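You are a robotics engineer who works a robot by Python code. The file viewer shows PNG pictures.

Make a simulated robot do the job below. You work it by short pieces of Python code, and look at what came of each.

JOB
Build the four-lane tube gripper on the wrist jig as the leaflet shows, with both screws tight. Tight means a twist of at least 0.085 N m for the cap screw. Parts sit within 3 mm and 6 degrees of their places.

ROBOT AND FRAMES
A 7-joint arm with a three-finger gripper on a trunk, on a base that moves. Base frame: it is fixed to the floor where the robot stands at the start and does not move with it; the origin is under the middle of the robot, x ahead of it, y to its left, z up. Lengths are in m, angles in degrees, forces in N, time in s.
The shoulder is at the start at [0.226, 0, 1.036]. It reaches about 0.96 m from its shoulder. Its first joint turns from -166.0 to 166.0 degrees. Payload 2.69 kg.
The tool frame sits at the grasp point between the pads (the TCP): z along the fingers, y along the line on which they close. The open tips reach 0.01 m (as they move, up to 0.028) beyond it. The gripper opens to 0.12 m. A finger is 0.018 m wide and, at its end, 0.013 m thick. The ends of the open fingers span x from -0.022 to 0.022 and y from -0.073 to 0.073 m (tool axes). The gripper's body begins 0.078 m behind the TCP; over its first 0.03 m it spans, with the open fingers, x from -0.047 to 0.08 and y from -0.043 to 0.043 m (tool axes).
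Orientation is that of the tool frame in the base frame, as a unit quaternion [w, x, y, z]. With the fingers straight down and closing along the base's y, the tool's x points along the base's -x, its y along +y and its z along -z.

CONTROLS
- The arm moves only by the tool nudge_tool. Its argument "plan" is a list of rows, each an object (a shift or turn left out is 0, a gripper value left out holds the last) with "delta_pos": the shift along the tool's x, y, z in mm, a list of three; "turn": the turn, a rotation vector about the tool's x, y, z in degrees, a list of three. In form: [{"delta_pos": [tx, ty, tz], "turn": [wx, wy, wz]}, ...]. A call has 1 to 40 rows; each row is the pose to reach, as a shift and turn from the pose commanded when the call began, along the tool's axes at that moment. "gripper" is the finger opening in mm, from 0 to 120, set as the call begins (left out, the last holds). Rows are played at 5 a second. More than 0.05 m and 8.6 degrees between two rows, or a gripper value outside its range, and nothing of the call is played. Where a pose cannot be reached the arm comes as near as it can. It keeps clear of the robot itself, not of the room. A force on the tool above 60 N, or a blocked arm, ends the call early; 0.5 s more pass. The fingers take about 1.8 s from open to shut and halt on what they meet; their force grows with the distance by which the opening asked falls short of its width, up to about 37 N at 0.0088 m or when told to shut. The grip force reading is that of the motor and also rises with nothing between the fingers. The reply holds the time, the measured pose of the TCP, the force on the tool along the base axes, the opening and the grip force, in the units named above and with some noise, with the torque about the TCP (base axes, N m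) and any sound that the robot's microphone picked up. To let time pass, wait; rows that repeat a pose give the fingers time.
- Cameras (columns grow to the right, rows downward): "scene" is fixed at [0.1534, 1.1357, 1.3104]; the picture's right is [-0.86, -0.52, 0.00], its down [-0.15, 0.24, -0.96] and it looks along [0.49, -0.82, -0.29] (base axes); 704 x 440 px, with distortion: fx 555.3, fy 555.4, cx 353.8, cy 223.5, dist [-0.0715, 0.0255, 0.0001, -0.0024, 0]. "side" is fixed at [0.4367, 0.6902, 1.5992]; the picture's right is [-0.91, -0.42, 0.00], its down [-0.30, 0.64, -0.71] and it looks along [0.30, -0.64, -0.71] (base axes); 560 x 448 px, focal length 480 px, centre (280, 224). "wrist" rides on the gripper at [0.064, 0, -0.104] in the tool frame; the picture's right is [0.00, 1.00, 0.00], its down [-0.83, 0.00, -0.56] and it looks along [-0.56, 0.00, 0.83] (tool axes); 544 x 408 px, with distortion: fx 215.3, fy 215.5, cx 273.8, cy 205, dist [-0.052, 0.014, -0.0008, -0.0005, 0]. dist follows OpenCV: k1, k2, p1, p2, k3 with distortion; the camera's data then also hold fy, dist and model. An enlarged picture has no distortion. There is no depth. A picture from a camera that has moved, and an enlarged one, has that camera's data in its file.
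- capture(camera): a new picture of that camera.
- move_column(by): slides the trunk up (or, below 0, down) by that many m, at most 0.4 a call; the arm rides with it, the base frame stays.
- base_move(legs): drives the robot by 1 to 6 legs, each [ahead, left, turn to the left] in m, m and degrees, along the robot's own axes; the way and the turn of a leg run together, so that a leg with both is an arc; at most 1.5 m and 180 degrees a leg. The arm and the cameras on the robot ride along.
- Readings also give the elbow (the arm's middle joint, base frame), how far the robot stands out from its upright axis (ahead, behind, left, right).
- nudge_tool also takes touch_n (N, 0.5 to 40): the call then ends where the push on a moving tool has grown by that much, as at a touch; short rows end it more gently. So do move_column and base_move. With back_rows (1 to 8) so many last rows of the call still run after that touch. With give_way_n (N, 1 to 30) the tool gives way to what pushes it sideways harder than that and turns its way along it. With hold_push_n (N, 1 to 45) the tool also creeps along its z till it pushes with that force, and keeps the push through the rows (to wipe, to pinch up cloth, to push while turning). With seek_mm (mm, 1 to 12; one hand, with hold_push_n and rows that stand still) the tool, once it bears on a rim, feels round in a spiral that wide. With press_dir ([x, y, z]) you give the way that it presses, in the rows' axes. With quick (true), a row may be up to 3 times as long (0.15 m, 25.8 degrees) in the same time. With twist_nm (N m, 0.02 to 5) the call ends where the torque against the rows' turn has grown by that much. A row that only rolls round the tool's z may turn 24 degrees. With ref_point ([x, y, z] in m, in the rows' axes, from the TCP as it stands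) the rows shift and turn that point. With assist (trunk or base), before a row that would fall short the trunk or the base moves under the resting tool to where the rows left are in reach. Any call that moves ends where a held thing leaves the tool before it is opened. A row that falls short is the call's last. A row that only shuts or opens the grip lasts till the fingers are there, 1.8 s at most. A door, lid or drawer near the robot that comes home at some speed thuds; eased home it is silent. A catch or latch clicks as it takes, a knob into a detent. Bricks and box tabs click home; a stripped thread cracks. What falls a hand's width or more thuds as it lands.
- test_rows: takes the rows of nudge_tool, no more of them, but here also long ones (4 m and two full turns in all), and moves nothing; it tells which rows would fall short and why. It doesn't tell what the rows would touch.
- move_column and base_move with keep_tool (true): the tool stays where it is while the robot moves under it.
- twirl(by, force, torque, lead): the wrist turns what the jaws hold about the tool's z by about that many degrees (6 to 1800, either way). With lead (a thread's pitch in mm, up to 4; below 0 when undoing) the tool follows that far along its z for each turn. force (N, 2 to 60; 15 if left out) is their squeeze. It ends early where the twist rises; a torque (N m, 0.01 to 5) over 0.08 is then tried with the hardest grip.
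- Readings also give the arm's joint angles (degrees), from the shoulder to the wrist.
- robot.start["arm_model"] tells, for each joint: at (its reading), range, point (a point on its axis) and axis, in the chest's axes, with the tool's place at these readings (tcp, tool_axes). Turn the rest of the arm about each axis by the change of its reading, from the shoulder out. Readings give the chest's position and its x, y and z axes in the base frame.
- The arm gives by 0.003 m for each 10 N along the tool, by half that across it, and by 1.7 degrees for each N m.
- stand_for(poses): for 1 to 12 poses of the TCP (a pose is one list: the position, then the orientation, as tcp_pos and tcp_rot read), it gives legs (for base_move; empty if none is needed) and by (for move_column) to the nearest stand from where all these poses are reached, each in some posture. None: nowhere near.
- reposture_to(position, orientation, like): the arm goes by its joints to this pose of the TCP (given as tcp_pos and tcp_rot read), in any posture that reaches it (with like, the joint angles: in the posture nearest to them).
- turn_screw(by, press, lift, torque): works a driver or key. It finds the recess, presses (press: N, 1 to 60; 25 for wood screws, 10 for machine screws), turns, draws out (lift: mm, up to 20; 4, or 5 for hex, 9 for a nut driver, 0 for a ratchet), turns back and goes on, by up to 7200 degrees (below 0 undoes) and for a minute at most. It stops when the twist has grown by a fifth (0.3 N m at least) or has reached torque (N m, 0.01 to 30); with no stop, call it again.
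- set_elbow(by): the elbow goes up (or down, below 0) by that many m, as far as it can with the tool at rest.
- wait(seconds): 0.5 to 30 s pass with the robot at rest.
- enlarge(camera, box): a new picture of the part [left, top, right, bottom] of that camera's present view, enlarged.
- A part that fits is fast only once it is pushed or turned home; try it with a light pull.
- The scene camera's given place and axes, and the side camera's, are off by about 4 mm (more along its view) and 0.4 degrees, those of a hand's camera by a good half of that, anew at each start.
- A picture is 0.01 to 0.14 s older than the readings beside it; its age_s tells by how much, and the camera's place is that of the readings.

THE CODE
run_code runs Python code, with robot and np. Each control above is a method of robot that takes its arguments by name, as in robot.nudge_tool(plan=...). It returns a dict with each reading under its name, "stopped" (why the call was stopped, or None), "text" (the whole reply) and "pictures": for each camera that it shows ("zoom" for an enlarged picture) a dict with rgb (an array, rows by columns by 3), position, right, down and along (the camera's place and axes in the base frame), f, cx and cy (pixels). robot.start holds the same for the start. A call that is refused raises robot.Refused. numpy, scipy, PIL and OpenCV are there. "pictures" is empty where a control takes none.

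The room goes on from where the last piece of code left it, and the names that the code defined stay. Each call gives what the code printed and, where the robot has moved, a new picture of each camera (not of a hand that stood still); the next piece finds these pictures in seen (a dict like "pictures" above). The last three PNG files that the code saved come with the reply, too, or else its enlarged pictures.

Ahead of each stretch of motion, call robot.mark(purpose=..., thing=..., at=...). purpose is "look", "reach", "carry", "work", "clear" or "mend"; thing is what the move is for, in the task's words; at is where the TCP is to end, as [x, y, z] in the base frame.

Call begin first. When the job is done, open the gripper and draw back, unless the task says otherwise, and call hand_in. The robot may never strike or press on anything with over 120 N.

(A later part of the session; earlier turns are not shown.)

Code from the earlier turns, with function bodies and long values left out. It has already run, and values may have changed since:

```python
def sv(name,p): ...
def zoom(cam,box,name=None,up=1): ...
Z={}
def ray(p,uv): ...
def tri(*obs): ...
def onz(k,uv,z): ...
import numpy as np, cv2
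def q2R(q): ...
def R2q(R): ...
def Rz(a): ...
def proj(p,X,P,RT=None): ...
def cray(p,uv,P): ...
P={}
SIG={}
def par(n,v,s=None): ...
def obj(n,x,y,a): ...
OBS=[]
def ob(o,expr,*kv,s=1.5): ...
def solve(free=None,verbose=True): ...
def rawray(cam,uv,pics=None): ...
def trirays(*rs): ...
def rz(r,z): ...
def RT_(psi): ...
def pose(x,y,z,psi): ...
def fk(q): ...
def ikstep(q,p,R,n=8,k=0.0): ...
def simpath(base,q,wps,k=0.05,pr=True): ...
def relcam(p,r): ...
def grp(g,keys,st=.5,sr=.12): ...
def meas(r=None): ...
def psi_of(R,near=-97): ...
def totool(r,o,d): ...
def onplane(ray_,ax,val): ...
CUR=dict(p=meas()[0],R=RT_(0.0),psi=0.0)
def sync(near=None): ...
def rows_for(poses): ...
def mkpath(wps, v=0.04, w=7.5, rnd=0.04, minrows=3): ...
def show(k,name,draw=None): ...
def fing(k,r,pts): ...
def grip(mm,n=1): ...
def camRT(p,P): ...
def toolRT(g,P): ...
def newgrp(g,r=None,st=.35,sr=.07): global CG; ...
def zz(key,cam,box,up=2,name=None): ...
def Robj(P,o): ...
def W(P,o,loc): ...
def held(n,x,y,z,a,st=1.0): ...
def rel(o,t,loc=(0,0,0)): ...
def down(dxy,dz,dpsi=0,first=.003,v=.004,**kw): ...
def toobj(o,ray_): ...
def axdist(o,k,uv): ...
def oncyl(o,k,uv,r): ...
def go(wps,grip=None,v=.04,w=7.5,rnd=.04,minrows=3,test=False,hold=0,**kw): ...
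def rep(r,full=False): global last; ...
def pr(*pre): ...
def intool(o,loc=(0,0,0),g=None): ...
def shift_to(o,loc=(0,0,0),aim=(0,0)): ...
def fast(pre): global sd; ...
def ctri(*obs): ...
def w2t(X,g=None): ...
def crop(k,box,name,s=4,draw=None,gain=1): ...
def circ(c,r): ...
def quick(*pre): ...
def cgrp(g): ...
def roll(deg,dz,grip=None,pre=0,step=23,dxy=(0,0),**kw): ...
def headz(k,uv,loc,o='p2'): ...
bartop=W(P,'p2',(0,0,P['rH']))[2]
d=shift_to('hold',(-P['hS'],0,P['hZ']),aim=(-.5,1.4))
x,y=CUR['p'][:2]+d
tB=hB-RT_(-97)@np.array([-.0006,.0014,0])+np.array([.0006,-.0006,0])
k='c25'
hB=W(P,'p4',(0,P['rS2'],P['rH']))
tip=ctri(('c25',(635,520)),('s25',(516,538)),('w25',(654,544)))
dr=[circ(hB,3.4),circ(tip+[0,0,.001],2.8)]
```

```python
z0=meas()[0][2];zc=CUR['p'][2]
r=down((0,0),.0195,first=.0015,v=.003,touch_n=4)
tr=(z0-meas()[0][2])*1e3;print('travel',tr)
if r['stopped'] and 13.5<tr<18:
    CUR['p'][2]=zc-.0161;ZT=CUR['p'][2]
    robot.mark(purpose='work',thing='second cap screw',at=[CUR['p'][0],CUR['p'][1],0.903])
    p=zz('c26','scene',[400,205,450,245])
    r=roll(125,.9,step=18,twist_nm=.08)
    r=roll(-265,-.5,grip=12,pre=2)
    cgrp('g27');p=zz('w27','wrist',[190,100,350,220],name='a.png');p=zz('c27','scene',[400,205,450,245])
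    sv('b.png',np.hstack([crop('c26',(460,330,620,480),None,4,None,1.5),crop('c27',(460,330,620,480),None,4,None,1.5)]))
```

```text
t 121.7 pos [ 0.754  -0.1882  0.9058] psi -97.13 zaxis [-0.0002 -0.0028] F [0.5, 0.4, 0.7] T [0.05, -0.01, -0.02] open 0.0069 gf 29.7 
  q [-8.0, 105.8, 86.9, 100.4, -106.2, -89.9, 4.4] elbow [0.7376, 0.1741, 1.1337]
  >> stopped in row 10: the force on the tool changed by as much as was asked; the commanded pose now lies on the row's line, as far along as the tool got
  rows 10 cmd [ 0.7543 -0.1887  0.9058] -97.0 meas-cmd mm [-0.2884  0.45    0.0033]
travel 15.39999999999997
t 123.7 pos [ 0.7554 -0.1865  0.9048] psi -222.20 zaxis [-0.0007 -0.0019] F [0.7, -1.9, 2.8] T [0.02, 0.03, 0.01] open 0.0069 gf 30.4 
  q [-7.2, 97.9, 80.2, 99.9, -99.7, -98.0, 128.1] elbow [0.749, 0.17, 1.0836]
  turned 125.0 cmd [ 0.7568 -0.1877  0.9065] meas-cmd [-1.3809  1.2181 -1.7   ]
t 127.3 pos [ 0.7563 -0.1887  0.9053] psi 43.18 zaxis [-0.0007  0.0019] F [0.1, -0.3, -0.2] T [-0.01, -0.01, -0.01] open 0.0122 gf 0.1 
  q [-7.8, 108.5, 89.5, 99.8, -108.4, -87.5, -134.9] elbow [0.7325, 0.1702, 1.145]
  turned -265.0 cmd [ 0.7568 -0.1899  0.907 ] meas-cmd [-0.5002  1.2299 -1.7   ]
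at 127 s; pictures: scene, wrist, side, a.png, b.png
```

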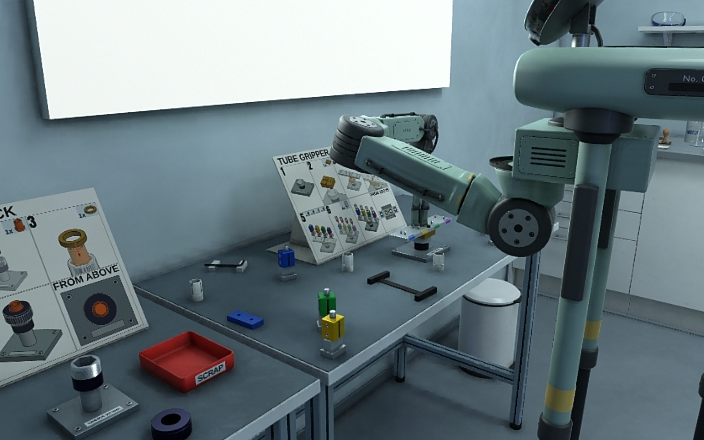

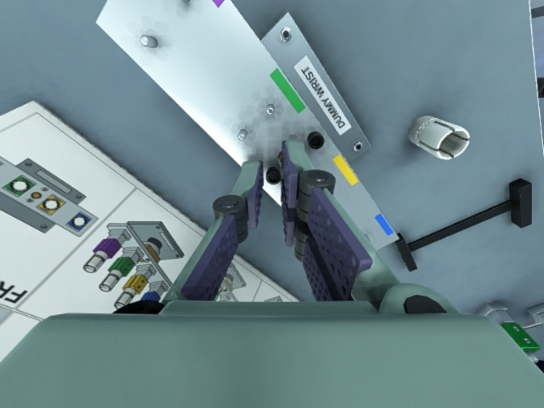

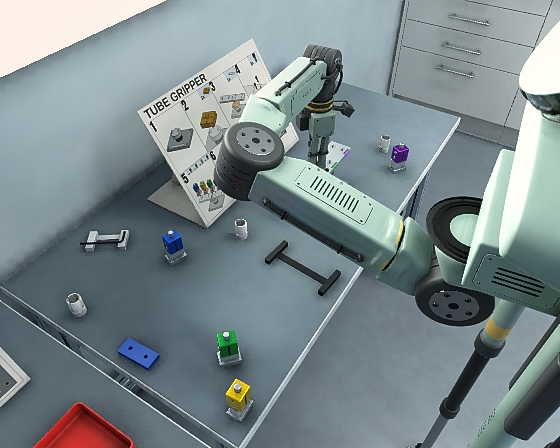

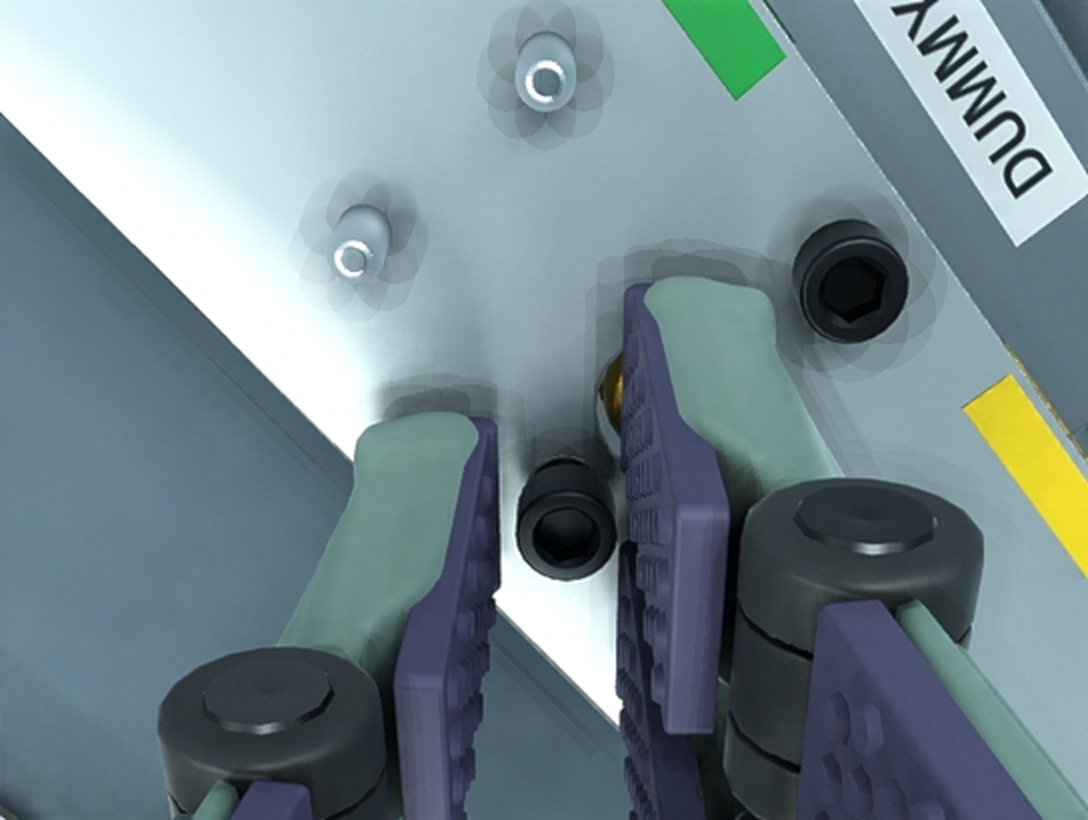

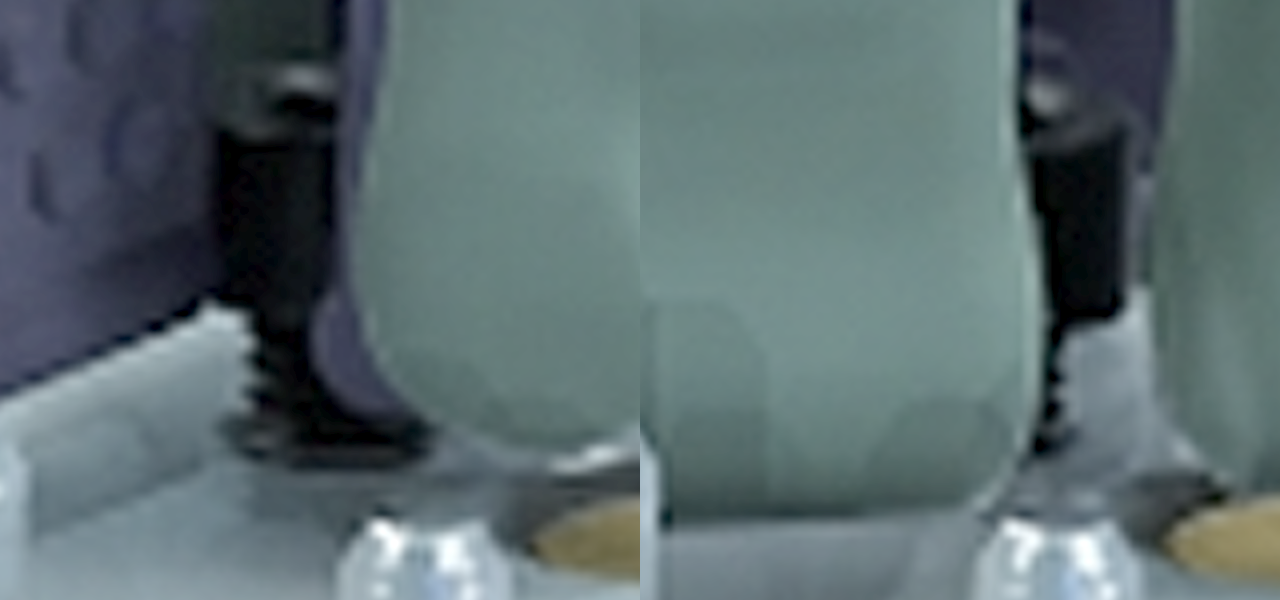

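```python
k='w27'
ob('p4','(lx2,-ly2,rH+rP)',(k,(546,82)));ob('p4','(lx2,ly2,rH+rP)',(k,(352,259)));ob('p4','(0,-rS,rH+6)',(k,(853,289)),s=3)
p=zz('w27b','wrist',[110,0,420,260],name='a.png')
quick('g27_')
print('tcp over bar',(toolRT('g27',P)[0][2]-bartop)*1e3)
hd=rz(cray(Z['w27'],(566,536),P),bartop+.0109);print(w2t(hd),(hd-hB)*1e3)
```

```text
rms 1.121520690577523
g27_t0=-1.87(0.18)  g27_r0=0.05(0.15)  g27_t1=0.58(0.14)  g27_r1=0.02(0.15)  g27_t2=-1.19(0.67)  g27_r2=-0.17(0.17)
tcp over bar 30.442228556257554
[-0.3941  0.8413 19.5431] [-0.4476  0.4156 10.9054]
at 127 s; pictures: a.png
```

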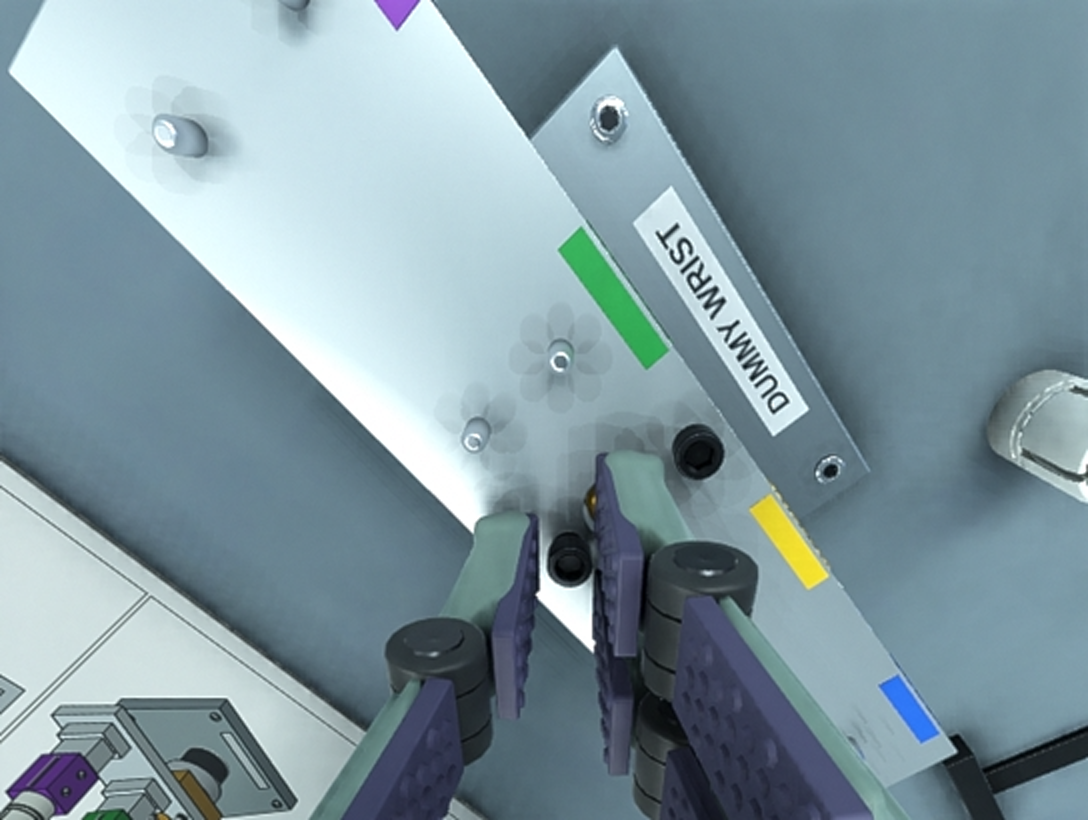

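```python
OBS[:]=[o for o in OBS if o[3]!='w27']
obj('p5',741.3,-187.2,-97);par('p5_z',52);SIG['p5_z']=(P['pr_z'],.05)
k='w27'
ob('p5','(lx2,-ly2,rH+rP)',(k,(546,82)));ob('p5','(lx2,ly2,rH+rP)',(k,(352,259)))
k='w27b'
ob('p5','(lx3,ly3,rH+rP)',(k,(166,133)));ob('p5','(rL,rW,rH)',(k,(9,70)));ob('p5','(-rL,-rW,rH)',(k,(958,756)),s=2);ob('jig','(jL-jS,-jW+jS,jSz)',(k,(609,118)));ob('jig','(-jL+jS,-jW+jS,jSz)',(k,(830,470)));ob('jig','(jL,-jW,jH)',(k,(615,46)),s=2)
quick('g27_','p5_')
print('tcp over bar',(toolRT('g27',P)[0][2]-bartop)*1e3)
hd=rz(cray(Z['w27'],(566,536),P),bartop+.0109);print(w2t(hd),(hd-W(P,'p5',(0,14,P['rH'])))*1e3)
```

```text
rms 0.6476522611632353
g27_t0=-0.93(0.32)  g27_r0=0.02(0.12)  g27_t1=1.29(0.34)  g27_r1=0.08(0.15)  g27_t2=-1.62(0.28)  g27_r2=-0.14(0.14)  p5_x=741.90(0.32)  p5_y=-186.46(0.30)  p5_a=-96.58(0.18)  p5_z=51.96(0.05)
tcp over bar 30.01108367333627
[-0.1777  0.8415 19.1121] [-0.4037  0.1699 10.8978]
at 127 s; pictures: none, as the robot has not moved
```

```python
lifts=[.2,.35,.5,.55,.55,.4]
for i in range(6):
    r=roll(265,.736,grip=4,pre=3,twist_nm=.08,dxy=(.1,-.35) if i==0 else (0,0))
    if r['stopped']: break
    if i==5: break
    r=roll(-265,-lifts[i],grip=12,pre=2)
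    if r['stopped']: break
cgrp('g28');p=zz('w28','wrist',[190,100,350,220],name='a.png');p=zz('c28','scene',[400,205,450,245])
hB=W(P,'p4',(0,P['rS2'],P['rH']))
crop('c28',(440,330,680,490),'b.png',5,[circ(hB,5),circ(hB+[0,0,.006],5)],1.6);
```

```text
t 131.4 pos [ 0.7565 -0.1864  0.904 ] psi -222.09 zaxis [-0.0056  0.0022] F [0.7, 0.3, 0.2] T [-0.03, 0.0, -0.03] open 0.0067 gf 9.5 
  q [-6.7, 95.1, 78.8, 100.1, -97.2, -100.1, 127.5] elbow [0.7498, 0.1675, 1.0707]
  turned 265.0 cmd [ 0.7569 -0.1881  0.9063] meas-cmd [-0.3809  1.6681 -2.264 ]
t 135.1 pos [ 0.7555 -0.1899  0.9052] psi 42.96 zaxis [-0.0015  0.0037] F [0.4, -0.8, -0.1] T [0.05, -0.01, -0.01] open 0.0114 gf 0.1 
  q [-7.7, 108.4, 89.7, 99.8, -108.4, -87.3, -134.7] elbow [0.7328, 0.1714, 1.1459]
  turned -265.0 cmd [ 0.7569 -0.1903  0.9065] meas-cmd [-1.4002  0.3799 -1.264 ]
t 139.6 pos [ 0.756  -0.188   0.9041] psi -222.09 zaxis [-0.0037  0.0014] F [-1.1, -1.4, 0.3] T [0.0, 0.01, 0.02] open 0.0075 gf 14.8 
  q [-6.6, 95.2, 78.9, 100.1, -97.3, -100.0, 127.4] elbow [0.7498, 0.1677, 1.0767]
  turned 265.0 cmd [ 0.7569 -0.1881  0.9057] meas-cmd [-0.8809  0.0681 -1.628 ]
t 144.1 pos [ 0.7557 -0.1873  0.9063] psi 42.96 zaxis [ 0.0026 -0.0011] F [-0.1, -0.4, 0.1] T [0.03, -0.02, 0.02] open 0.0118 gf 0.1 
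  q [-7.8, 108.5, 89.7, 100.0, -108.1, -87.1, -134.8] elbow [0.7315, 0.1733, 1.1465]
  turned -265.0 cmd [ 0.7569 -0.1903  0.9061] meas-cmd [-1.2002  2.9799  0.222 ]
t 148.0 pos [ 0.7558 -0.1869  0.9041] psi -222.09 zaxis [-0.0045 -0.0004] F [-0.3, -0.9, 0.3] T [-0.02, -0.04, -0.01] open 0.0068 gf 9.5 
  q [-6.9, 96.4, 79.4, 99.8, -98.5, -99.2, 127.8] elbow [0.749, 0.1688, 1.0756]
  turned 265.0 cmd [ 0.7569 -0.1881  0.9053] meas-cmd [-1.0809  1.1681 -1.242 ]
t 151.8 pos [ 0.7575 -0.1889  0.9042] psi 43.07 zaxis [-0.0033  0.003 ] F [-0.2, -0.4, -0.9] T [0.01, -0.02, -0.01] open 0.0116 gf 0.0 
  q [-7.7, 108.9, 90.0, 99.5, -108.8, -87.0, -134.4] elbow [0.7335, 0.1711, 1.1474]
  turned -265.0 cmd [ 0.7569 -0.1903  0.9058] meas-cmd [ 0.5998  1.3799 -1.642 ]
t 155.6 pos [ 0.7566 -0.187   0.9031] psi -222.45 zaxis [-0.0037  0.0014] F [-2.3, -1.8, 0.8] T [-0.08, 0.02, 0.02] open 0.0072 gf 11.7 
  q [-7.0, 96.4, 79.8, 100.0, -98.4, -98.8, 128.2] elbow [0.7471, 0.1693, 1.0786]
  turned 265.0 cmd [ 0.7569 -0.1881  0.9051] meas-cmd [-0.2809  1.0681 -2.006 ]
t 159.3 pos [ 0.7572 -0.188   0.905 ] psi 43.07 zaxis [-0.0033  0.003 ] F [0.2, -0.5, -0.4] T [-0.03, 0.04, -0.04] open 0.0114 gf 0.0 
  q [-7.7, 108.8, 90.1, 99.6, -108.7, -87.0, -134.5] elbow [0.7316, 0.171, 1.1498]
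  turned -265.0 cmd [ 0.7569 -0.1903  0.9057] meas-cmd [ 0.2998  2.2799 -0.656 ]
t 163.4 pos [ 0.7563 -0.1868  0.9031] psi -222.31 zaxis [-0.004  -0.0049] F [-1.2, -2.3, 0.2] T [-0.06, 0.03, 0.03] open 0.0072 gf 13.4 
  q [-7.1, 96.5, 79.3, 100.0, -98.7, -99.0, 128.1] elbow [0.748, 0.1702, 1.0758]
  turned 265.0 cmd [ 0.7569 -0.1881  0.9049] meas-cmd [-0.5809  1.2681 -1.82  ]
t 167.1 pos [ 0.7568 -0.19    0.9043] psi 43.18 zaxis [0. 0.] F [-0.7, -0.5, -0.4] T [-0.02, -0.01, 0.0] open 0.0115 gf 0.1 
  q [-7.6, 107.5, 88.3, 99.4, -107.6, -88.8, -135.1] elbow [0.735, 0.1689, 1.1381]
  turned -265.0 cmd [ 0.7569 -0.1903  0.9055] meas-cmd [-0.1002  0.2799 -1.17  ]
t 170.9 pos [ 0.7575 -0.1863  0.9025] psi -222.20 zaxis [-0.0019  0.0007] F [1.1, -0.5, 0.3] T [-0.05, 0.02, -0.02] open 0.0063 gf 9.9 
  q [-6.6, 94.9, 78.2, 100.0, -97.1, -100.6, 127.7] elbow [0.7501, 0.1691, 1.0699]
  turned 265.0 cmd [ 0.7569 -0.1881  0.9047] meas-cmd [ 0.6191  1.7681 -2.234 ]
at 171 s; pictures: scene, wrist, side, a.png, b.png
```

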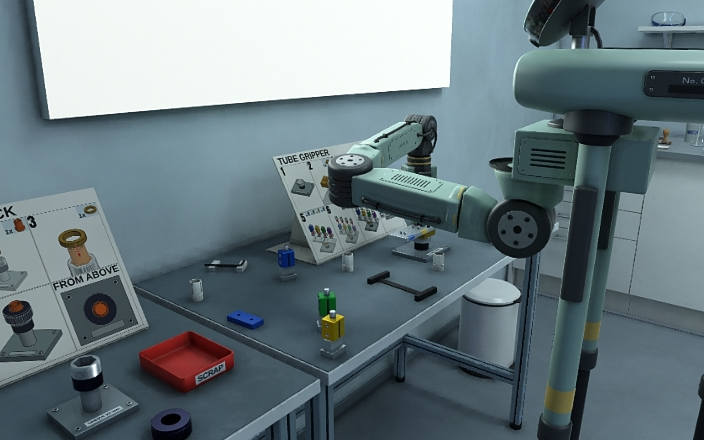

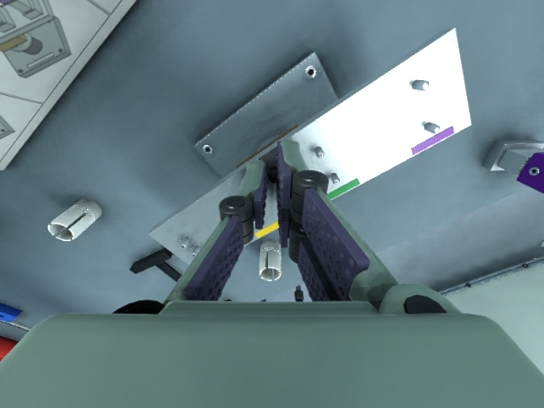

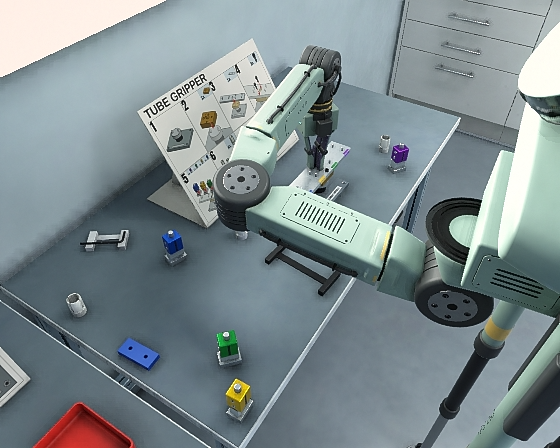

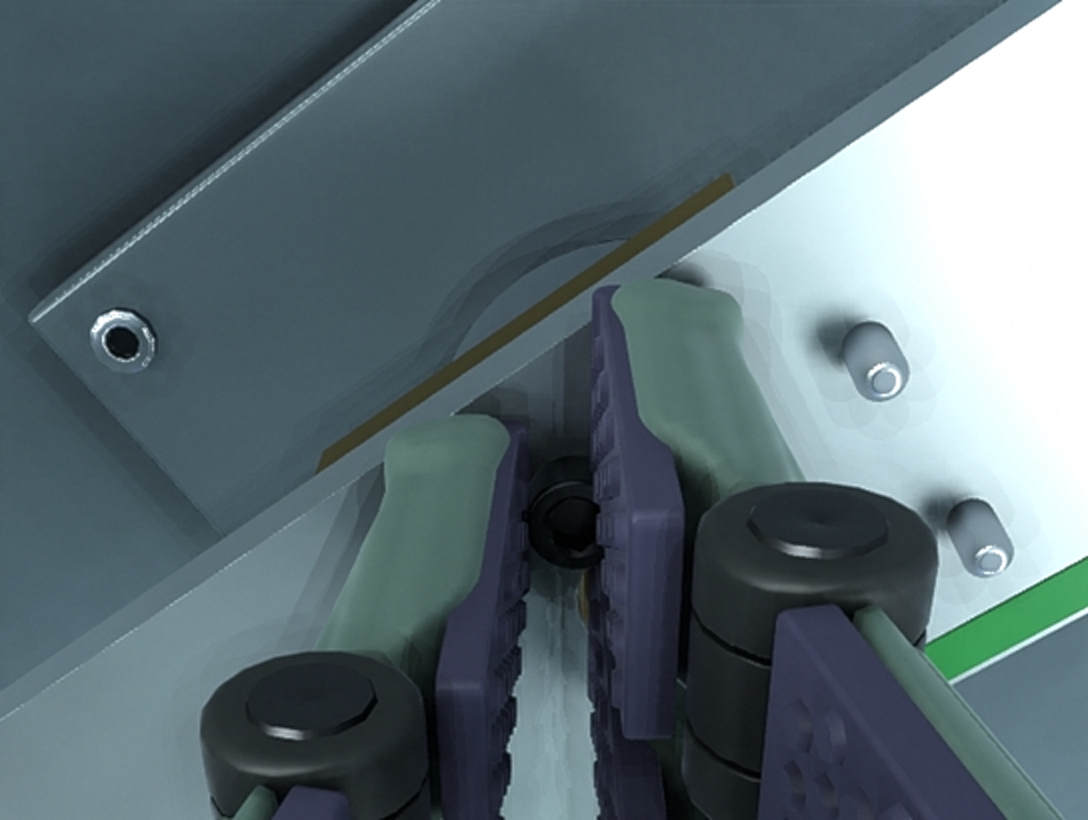

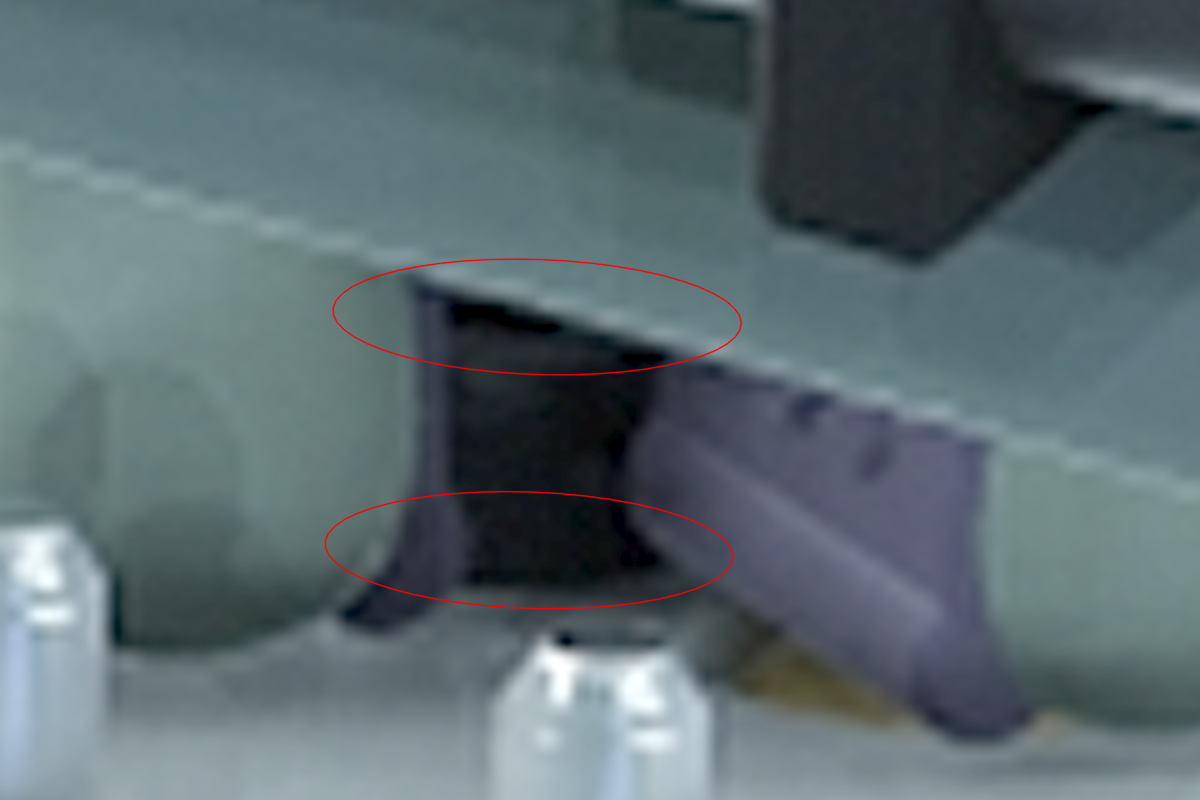

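```python
r=roll(-250,-.4,grip=12,pre=2)
r=roll(265,.5,grip=2,pre=3,step=14,twist_nm=.14)
cgrp('g29');p=zz('w29','wrist',[190,100,350,220],name='a.png');p=zz('c29','scene',[400,205,450,245])
crop('c29',(440,330,680,490),'b.png',5,[circ(hB,5),circ(hB+[0,0,.006],5)],1.6);
```

```text
t 174.4 pos [ 0.7567 -0.1905  0.9035] psi 28.02 zaxis [-0.001   0.0039] F [-1.0, -0.1, 0.7] T [0.03, -0.03, 0.0] open 0.0117 gf 0.1 
  q [-7.5, 109.0, 89.7, 99.4, -108.9, -87.4, -119.6] elbow [0.7341, 0.1684, 1.1458]
  turned -250.0 cmd [ 0.7566 -0.1905  0.9051] meas-cmd [ 0.1186  0.0072 -1.634 ]
t 179.7 pos [ 0.7544 -0.1871  0.9037] psi -144.83 zaxis [-0.005   0.0026] F [-0.2, 0.9, -0.3] T [0.01, 0.01, -0.09] open 0.0051 gf 35.8 
  q [-6.7, 95.4, 79.0, 100.3, -97.7, -99.9, 50.0] elbow [0.7475, 0.1674, 1.0735]
  >> stopped in row 17: the torque grew by the amount asked; the commanded pose is now the measured one
  turned 172.8 cmd [ 0.755  -0.188   0.9048] meas-cmd [-0.6133  0.8566 -1.1079]
at 180 s; pictures: scene, wrist, side, a.png, b.png
```

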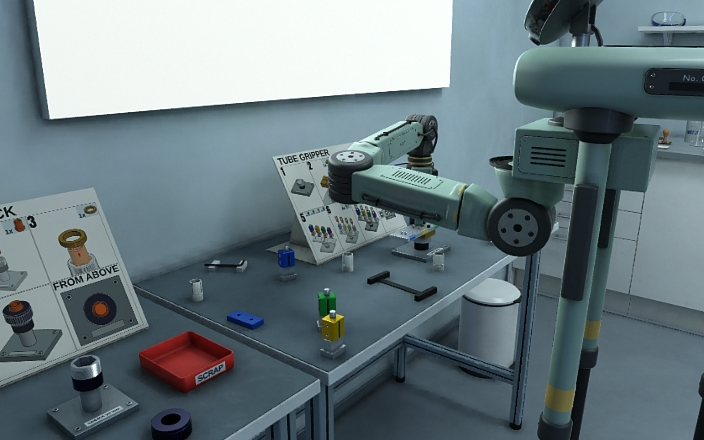

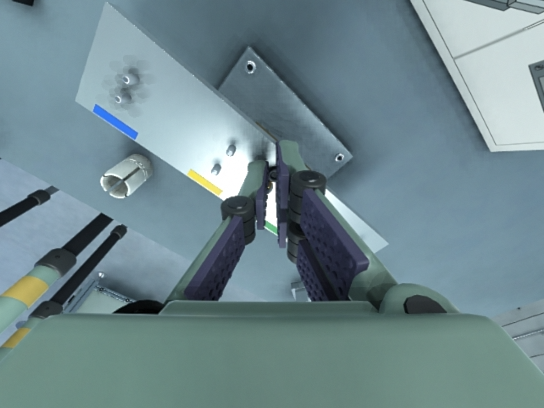

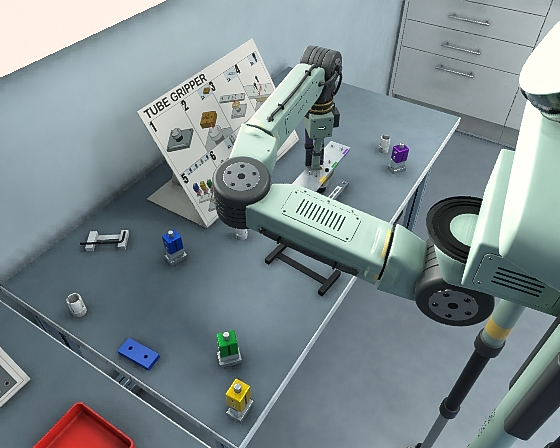

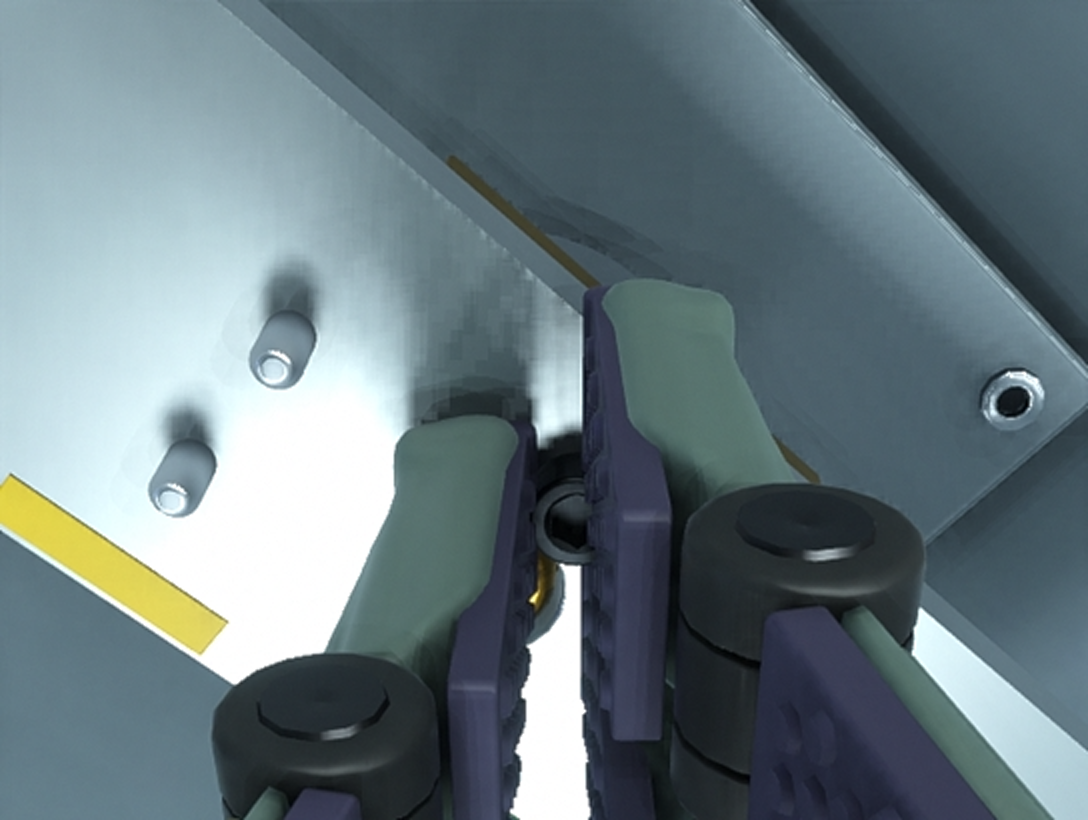

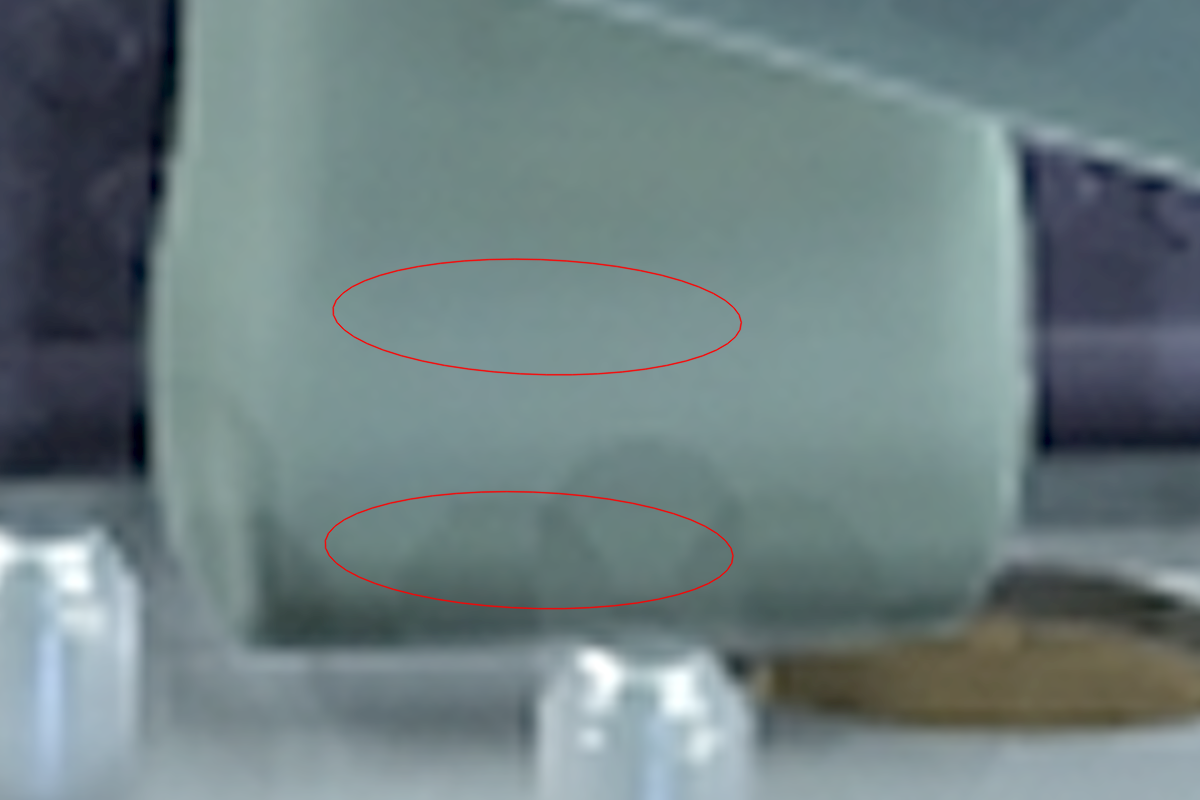

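```python
r=roll(7,0,step=2,twist_nm=.28)
p=zz('w30','wrist',[190,100,350,220],name='a.png')
```

```text
t 181.3 pos [ 0.7545 -0.1874  0.9037] psi -151.04 zaxis [-0.0068  0.0024] F [-0.4, 0.0, -0.5] T [0.03, 0.03, 0.13] open 0.0051 gf 35.5 
  q [-6.6, 95.0, 78.6, 100.1, -97.4, -100.4, 56.3] elbow [0.7524, 0.1652, 1.0703]
  turned 7.0 cmd [ 0.7552 -0.1879  0.9048] meas-cmd [-0.6692  0.4605 -1.1079]
at 181 s; pictures: scene, wrist, side, a.png
```

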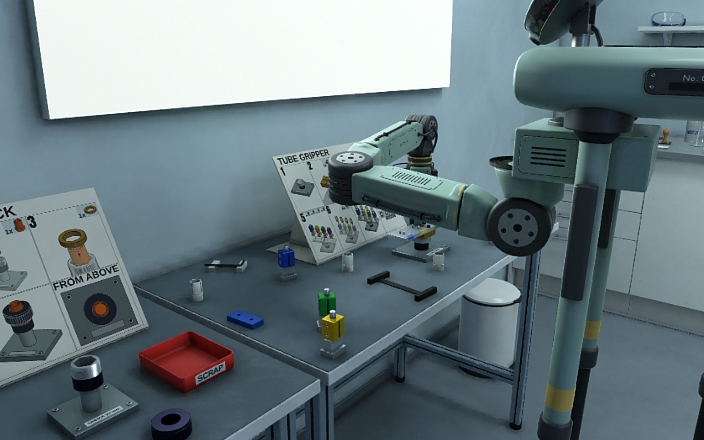

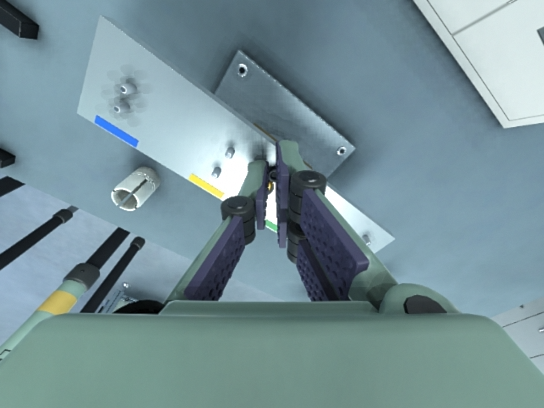

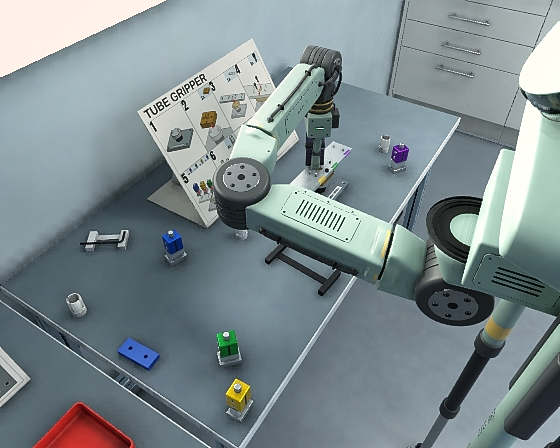

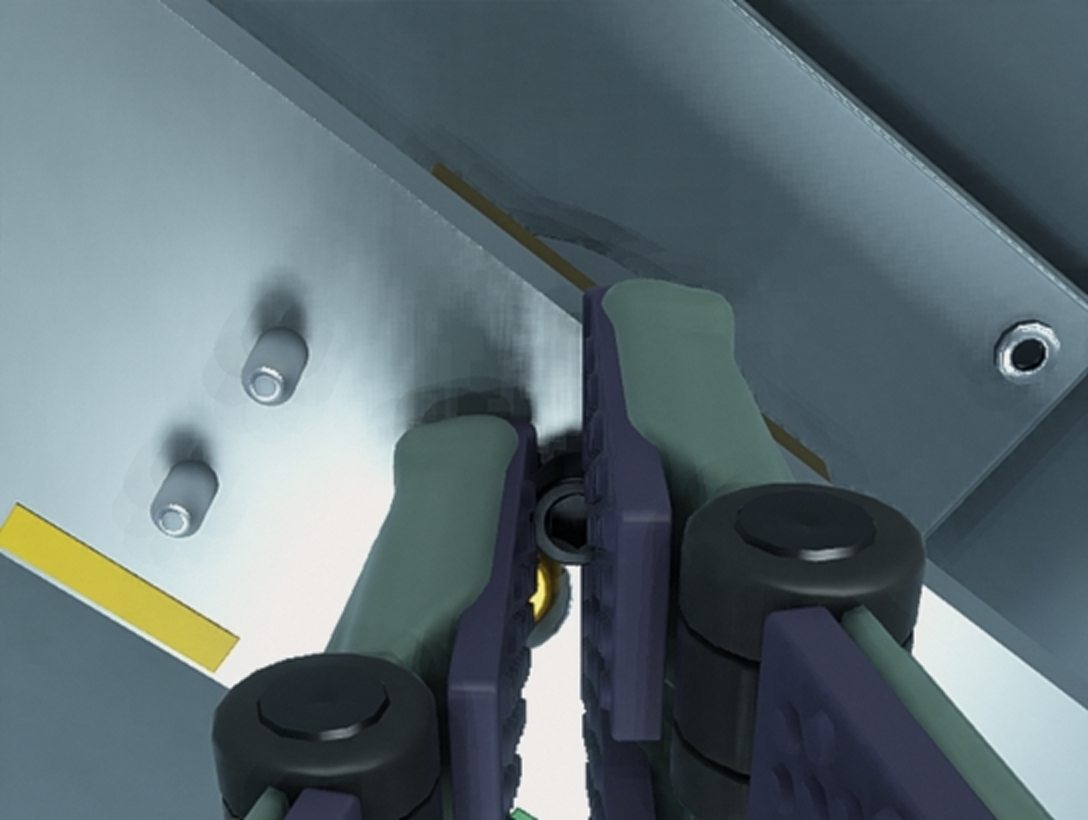

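```python
r=roll(7,0,step=2,twist_nm=.12)
CUR.update(p=meas()[0],psi=psi_of(meas()[1],CUR['psi']));CUR['R']=RT_(CUR['psi'])
cgrp('g31')
p=zz('w31','wrist',[60,5,400,260],name='a.png');p=zz('c31','scene',[365,195,482,268],name='b.png')
```

```text
t 182.7 pos [ 0.7546 -0.1873  0.9037] psi -158.32 zaxis [-0.0063  0.0008] F [0.2, 0.9, -0.1] T [-0.01, -0.03, 0.11] open 0.0051 gf 36.0 
  q [-6.7, 95.4, 78.7, 100.2, -97.7, -100.2, 63.6] elbow [0.7497, 0.1672, 1.0705]
  turned 7.0 cmd [ 0.7553 -0.1878  0.9048] meas-cmd [-0.7356  0.484  -1.1079]
at 183 s; pictures: scene, wrist, side, a.png, b.png
```

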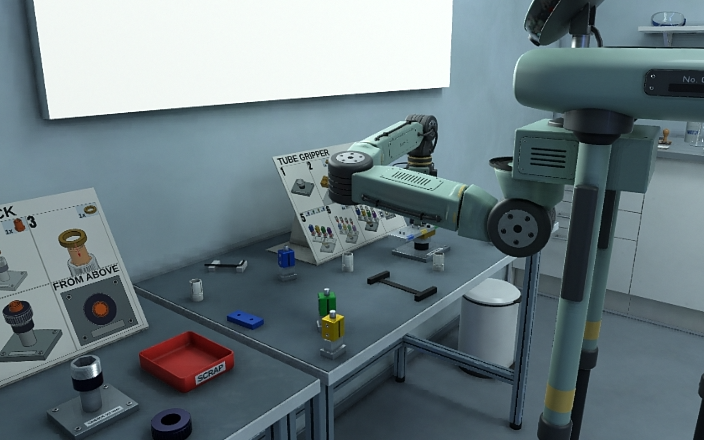

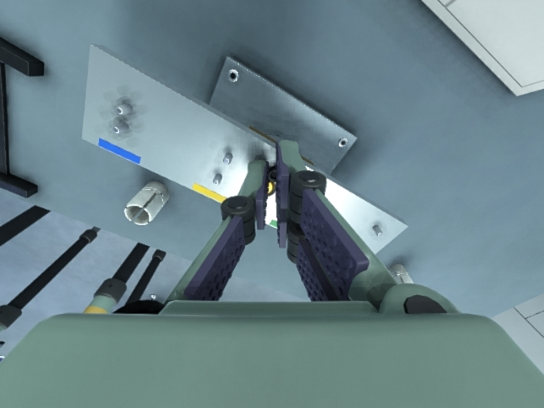

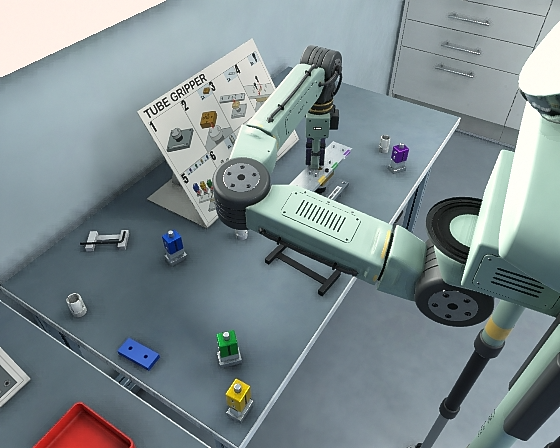

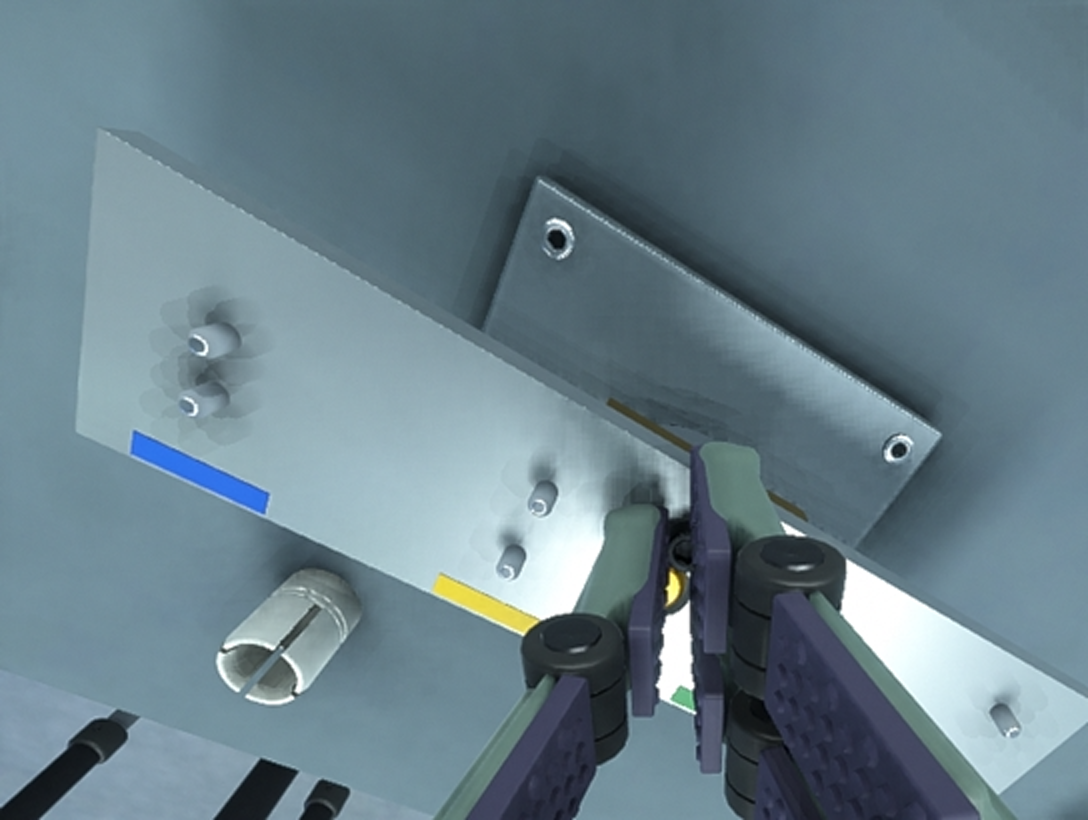

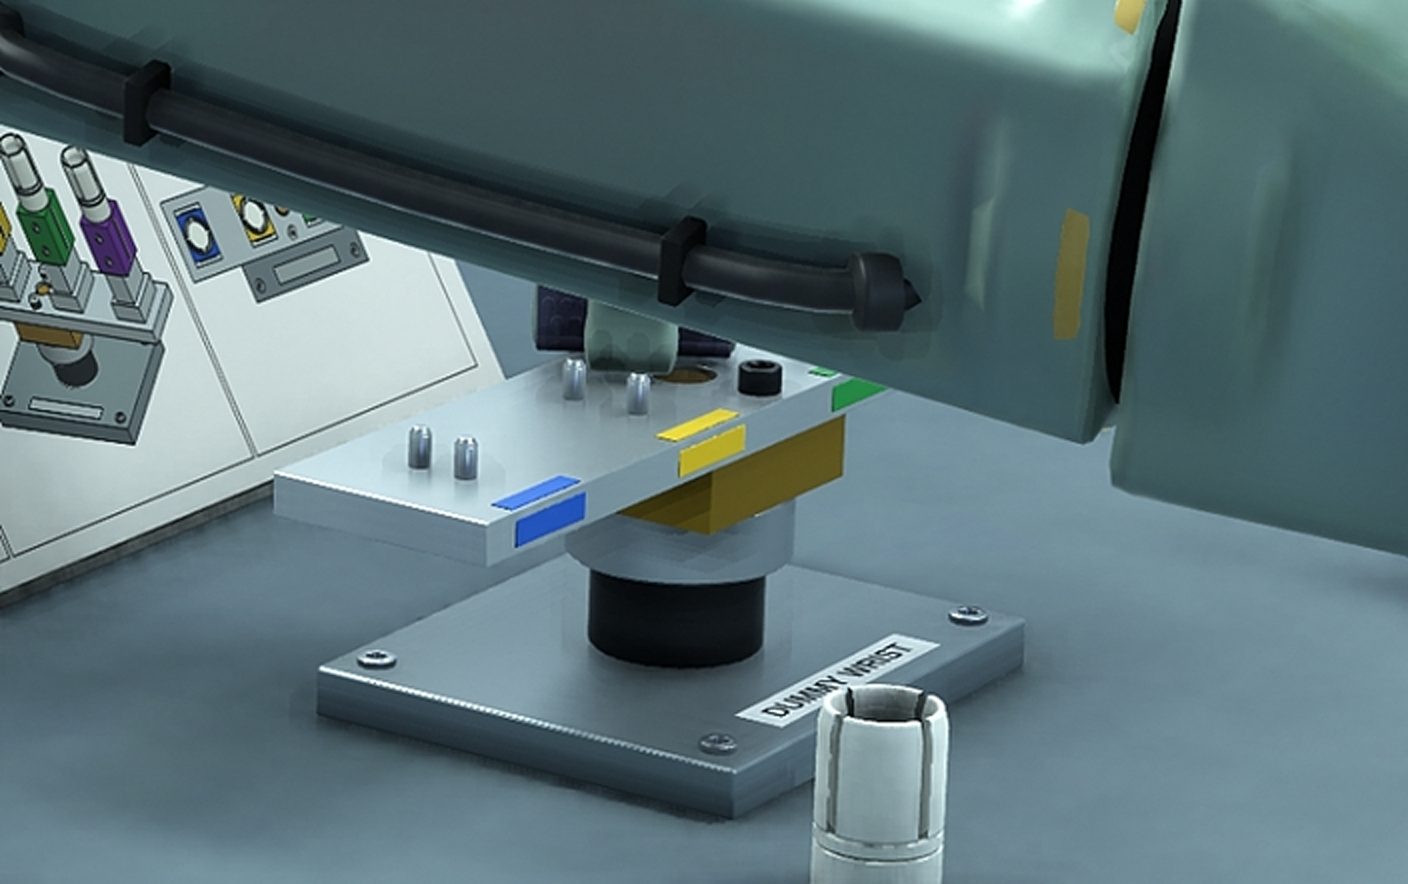

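```python
p=zz('w31b','wrist',[190,100,350,220]);
sv('a.png',np.hstack([crop(k,(520,460,610,580),None,4,None,2.2) for k in ['w29','w30','w31b']]))
sv('b.png',np.hstack([crop(k,(490,480,610,640),None,3,None,2.2) for k in ['w21','w22','w23']]))
obj('p6',741.3,-187.2,-98);par('p6_z',52);SIG['p6_z']=(P['pr_z'],.05)
k='w31'
ob('p6','(-rL,rW,rH)',(k,(98,128)));ob('p6','(-rL,-rW,rH)',(k,(76,431)));ob('p6','(lx0,ly0,rH+rP)',(k,(197,344)));ob('p6','(lx0,-ly0,rH+rP)',(k,(188,406)));ob('p6','(lx1,ly1,rH+rP)',(k,(538,506)));ob('p6','(lx1,-ly1,rH+rP)',(k,(506,571)));ob('p6','(lx3,ly3,rH+rP)',(k,(1013,732)))
ob('jig','(-jL+jS,jW-jS,jSz)',(k,(557,239)));ob('jig','(jL-jS,jW-jS,jSz)',(k,(899,449)))
k='c31'
ob('p6','(-rL,rW,rH)',(k,(274,472)));ob('p6','(-rL,-rW,rH)',(k,(488,525)))
quick('p6_','g31_');rel('p6','jig')
```

```text
rms 0.31659924404389767
g31_t0=0.09(0.26)  g31_r0=0.08(0.11)  g31_t1=0.34(0.28)  g31_r1=-0.01(0.13)  g31_t2=0.34(0.23)  g31_r2=0.01(0.11)  p6_x=741.66(0.28)  p6_y=-186.61(0.27)  p6_a=-98.45(0.14)  p6_z=51.94(0.05)
p6 minus jig world mm [ 0.1481  0.3917 51.943 ] yaw -1.4415596053230502 tilt None None
at 183 s; pictures: a.png, b.png
```

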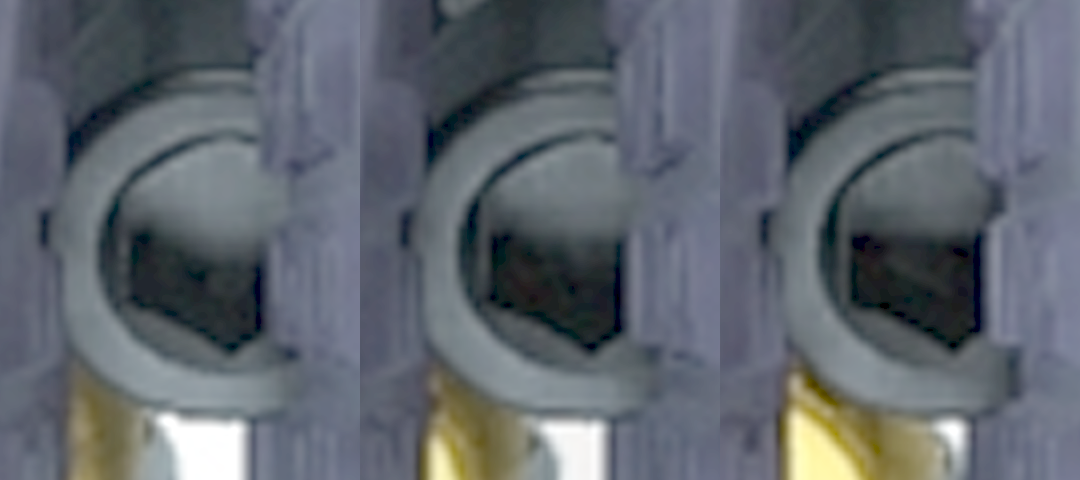

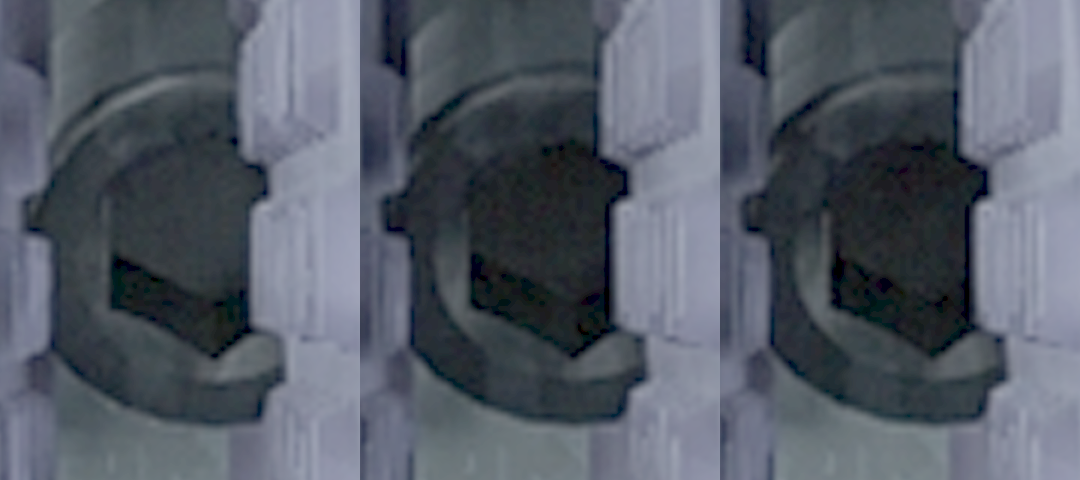

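```python
r=roll(12,0,step=3,twist_nm=.12)
p=zz('w32','wrist',[190,100,350,220]);
sv('a.png',np.hstack([crop(k,(520,460,610,580),None,4,None,2.2) for k in ['w31b','w32']]))
```

```text
t 185.0 pos [ 0.7549 -0.1883  0.9032] psi -170.02 zaxis [-0.0045  0.0056] F [0.3, 0.7, -0.3] T [0.03, -0.01, 0.14] open 0.0051 gf 36.0 
  q [-6.4, 94.5, 78.0, 100.0, -97.0, -101.1, 75.2] elbow [0.7514, 0.1678, 1.065]
  turned 12.0 cmd [ 0.7549 -0.1872  0.9037] meas-cmd [-0.0019 -1.0847 -0.5   ]
at 185 s; pictures: scene, wrist, side, a.png
```

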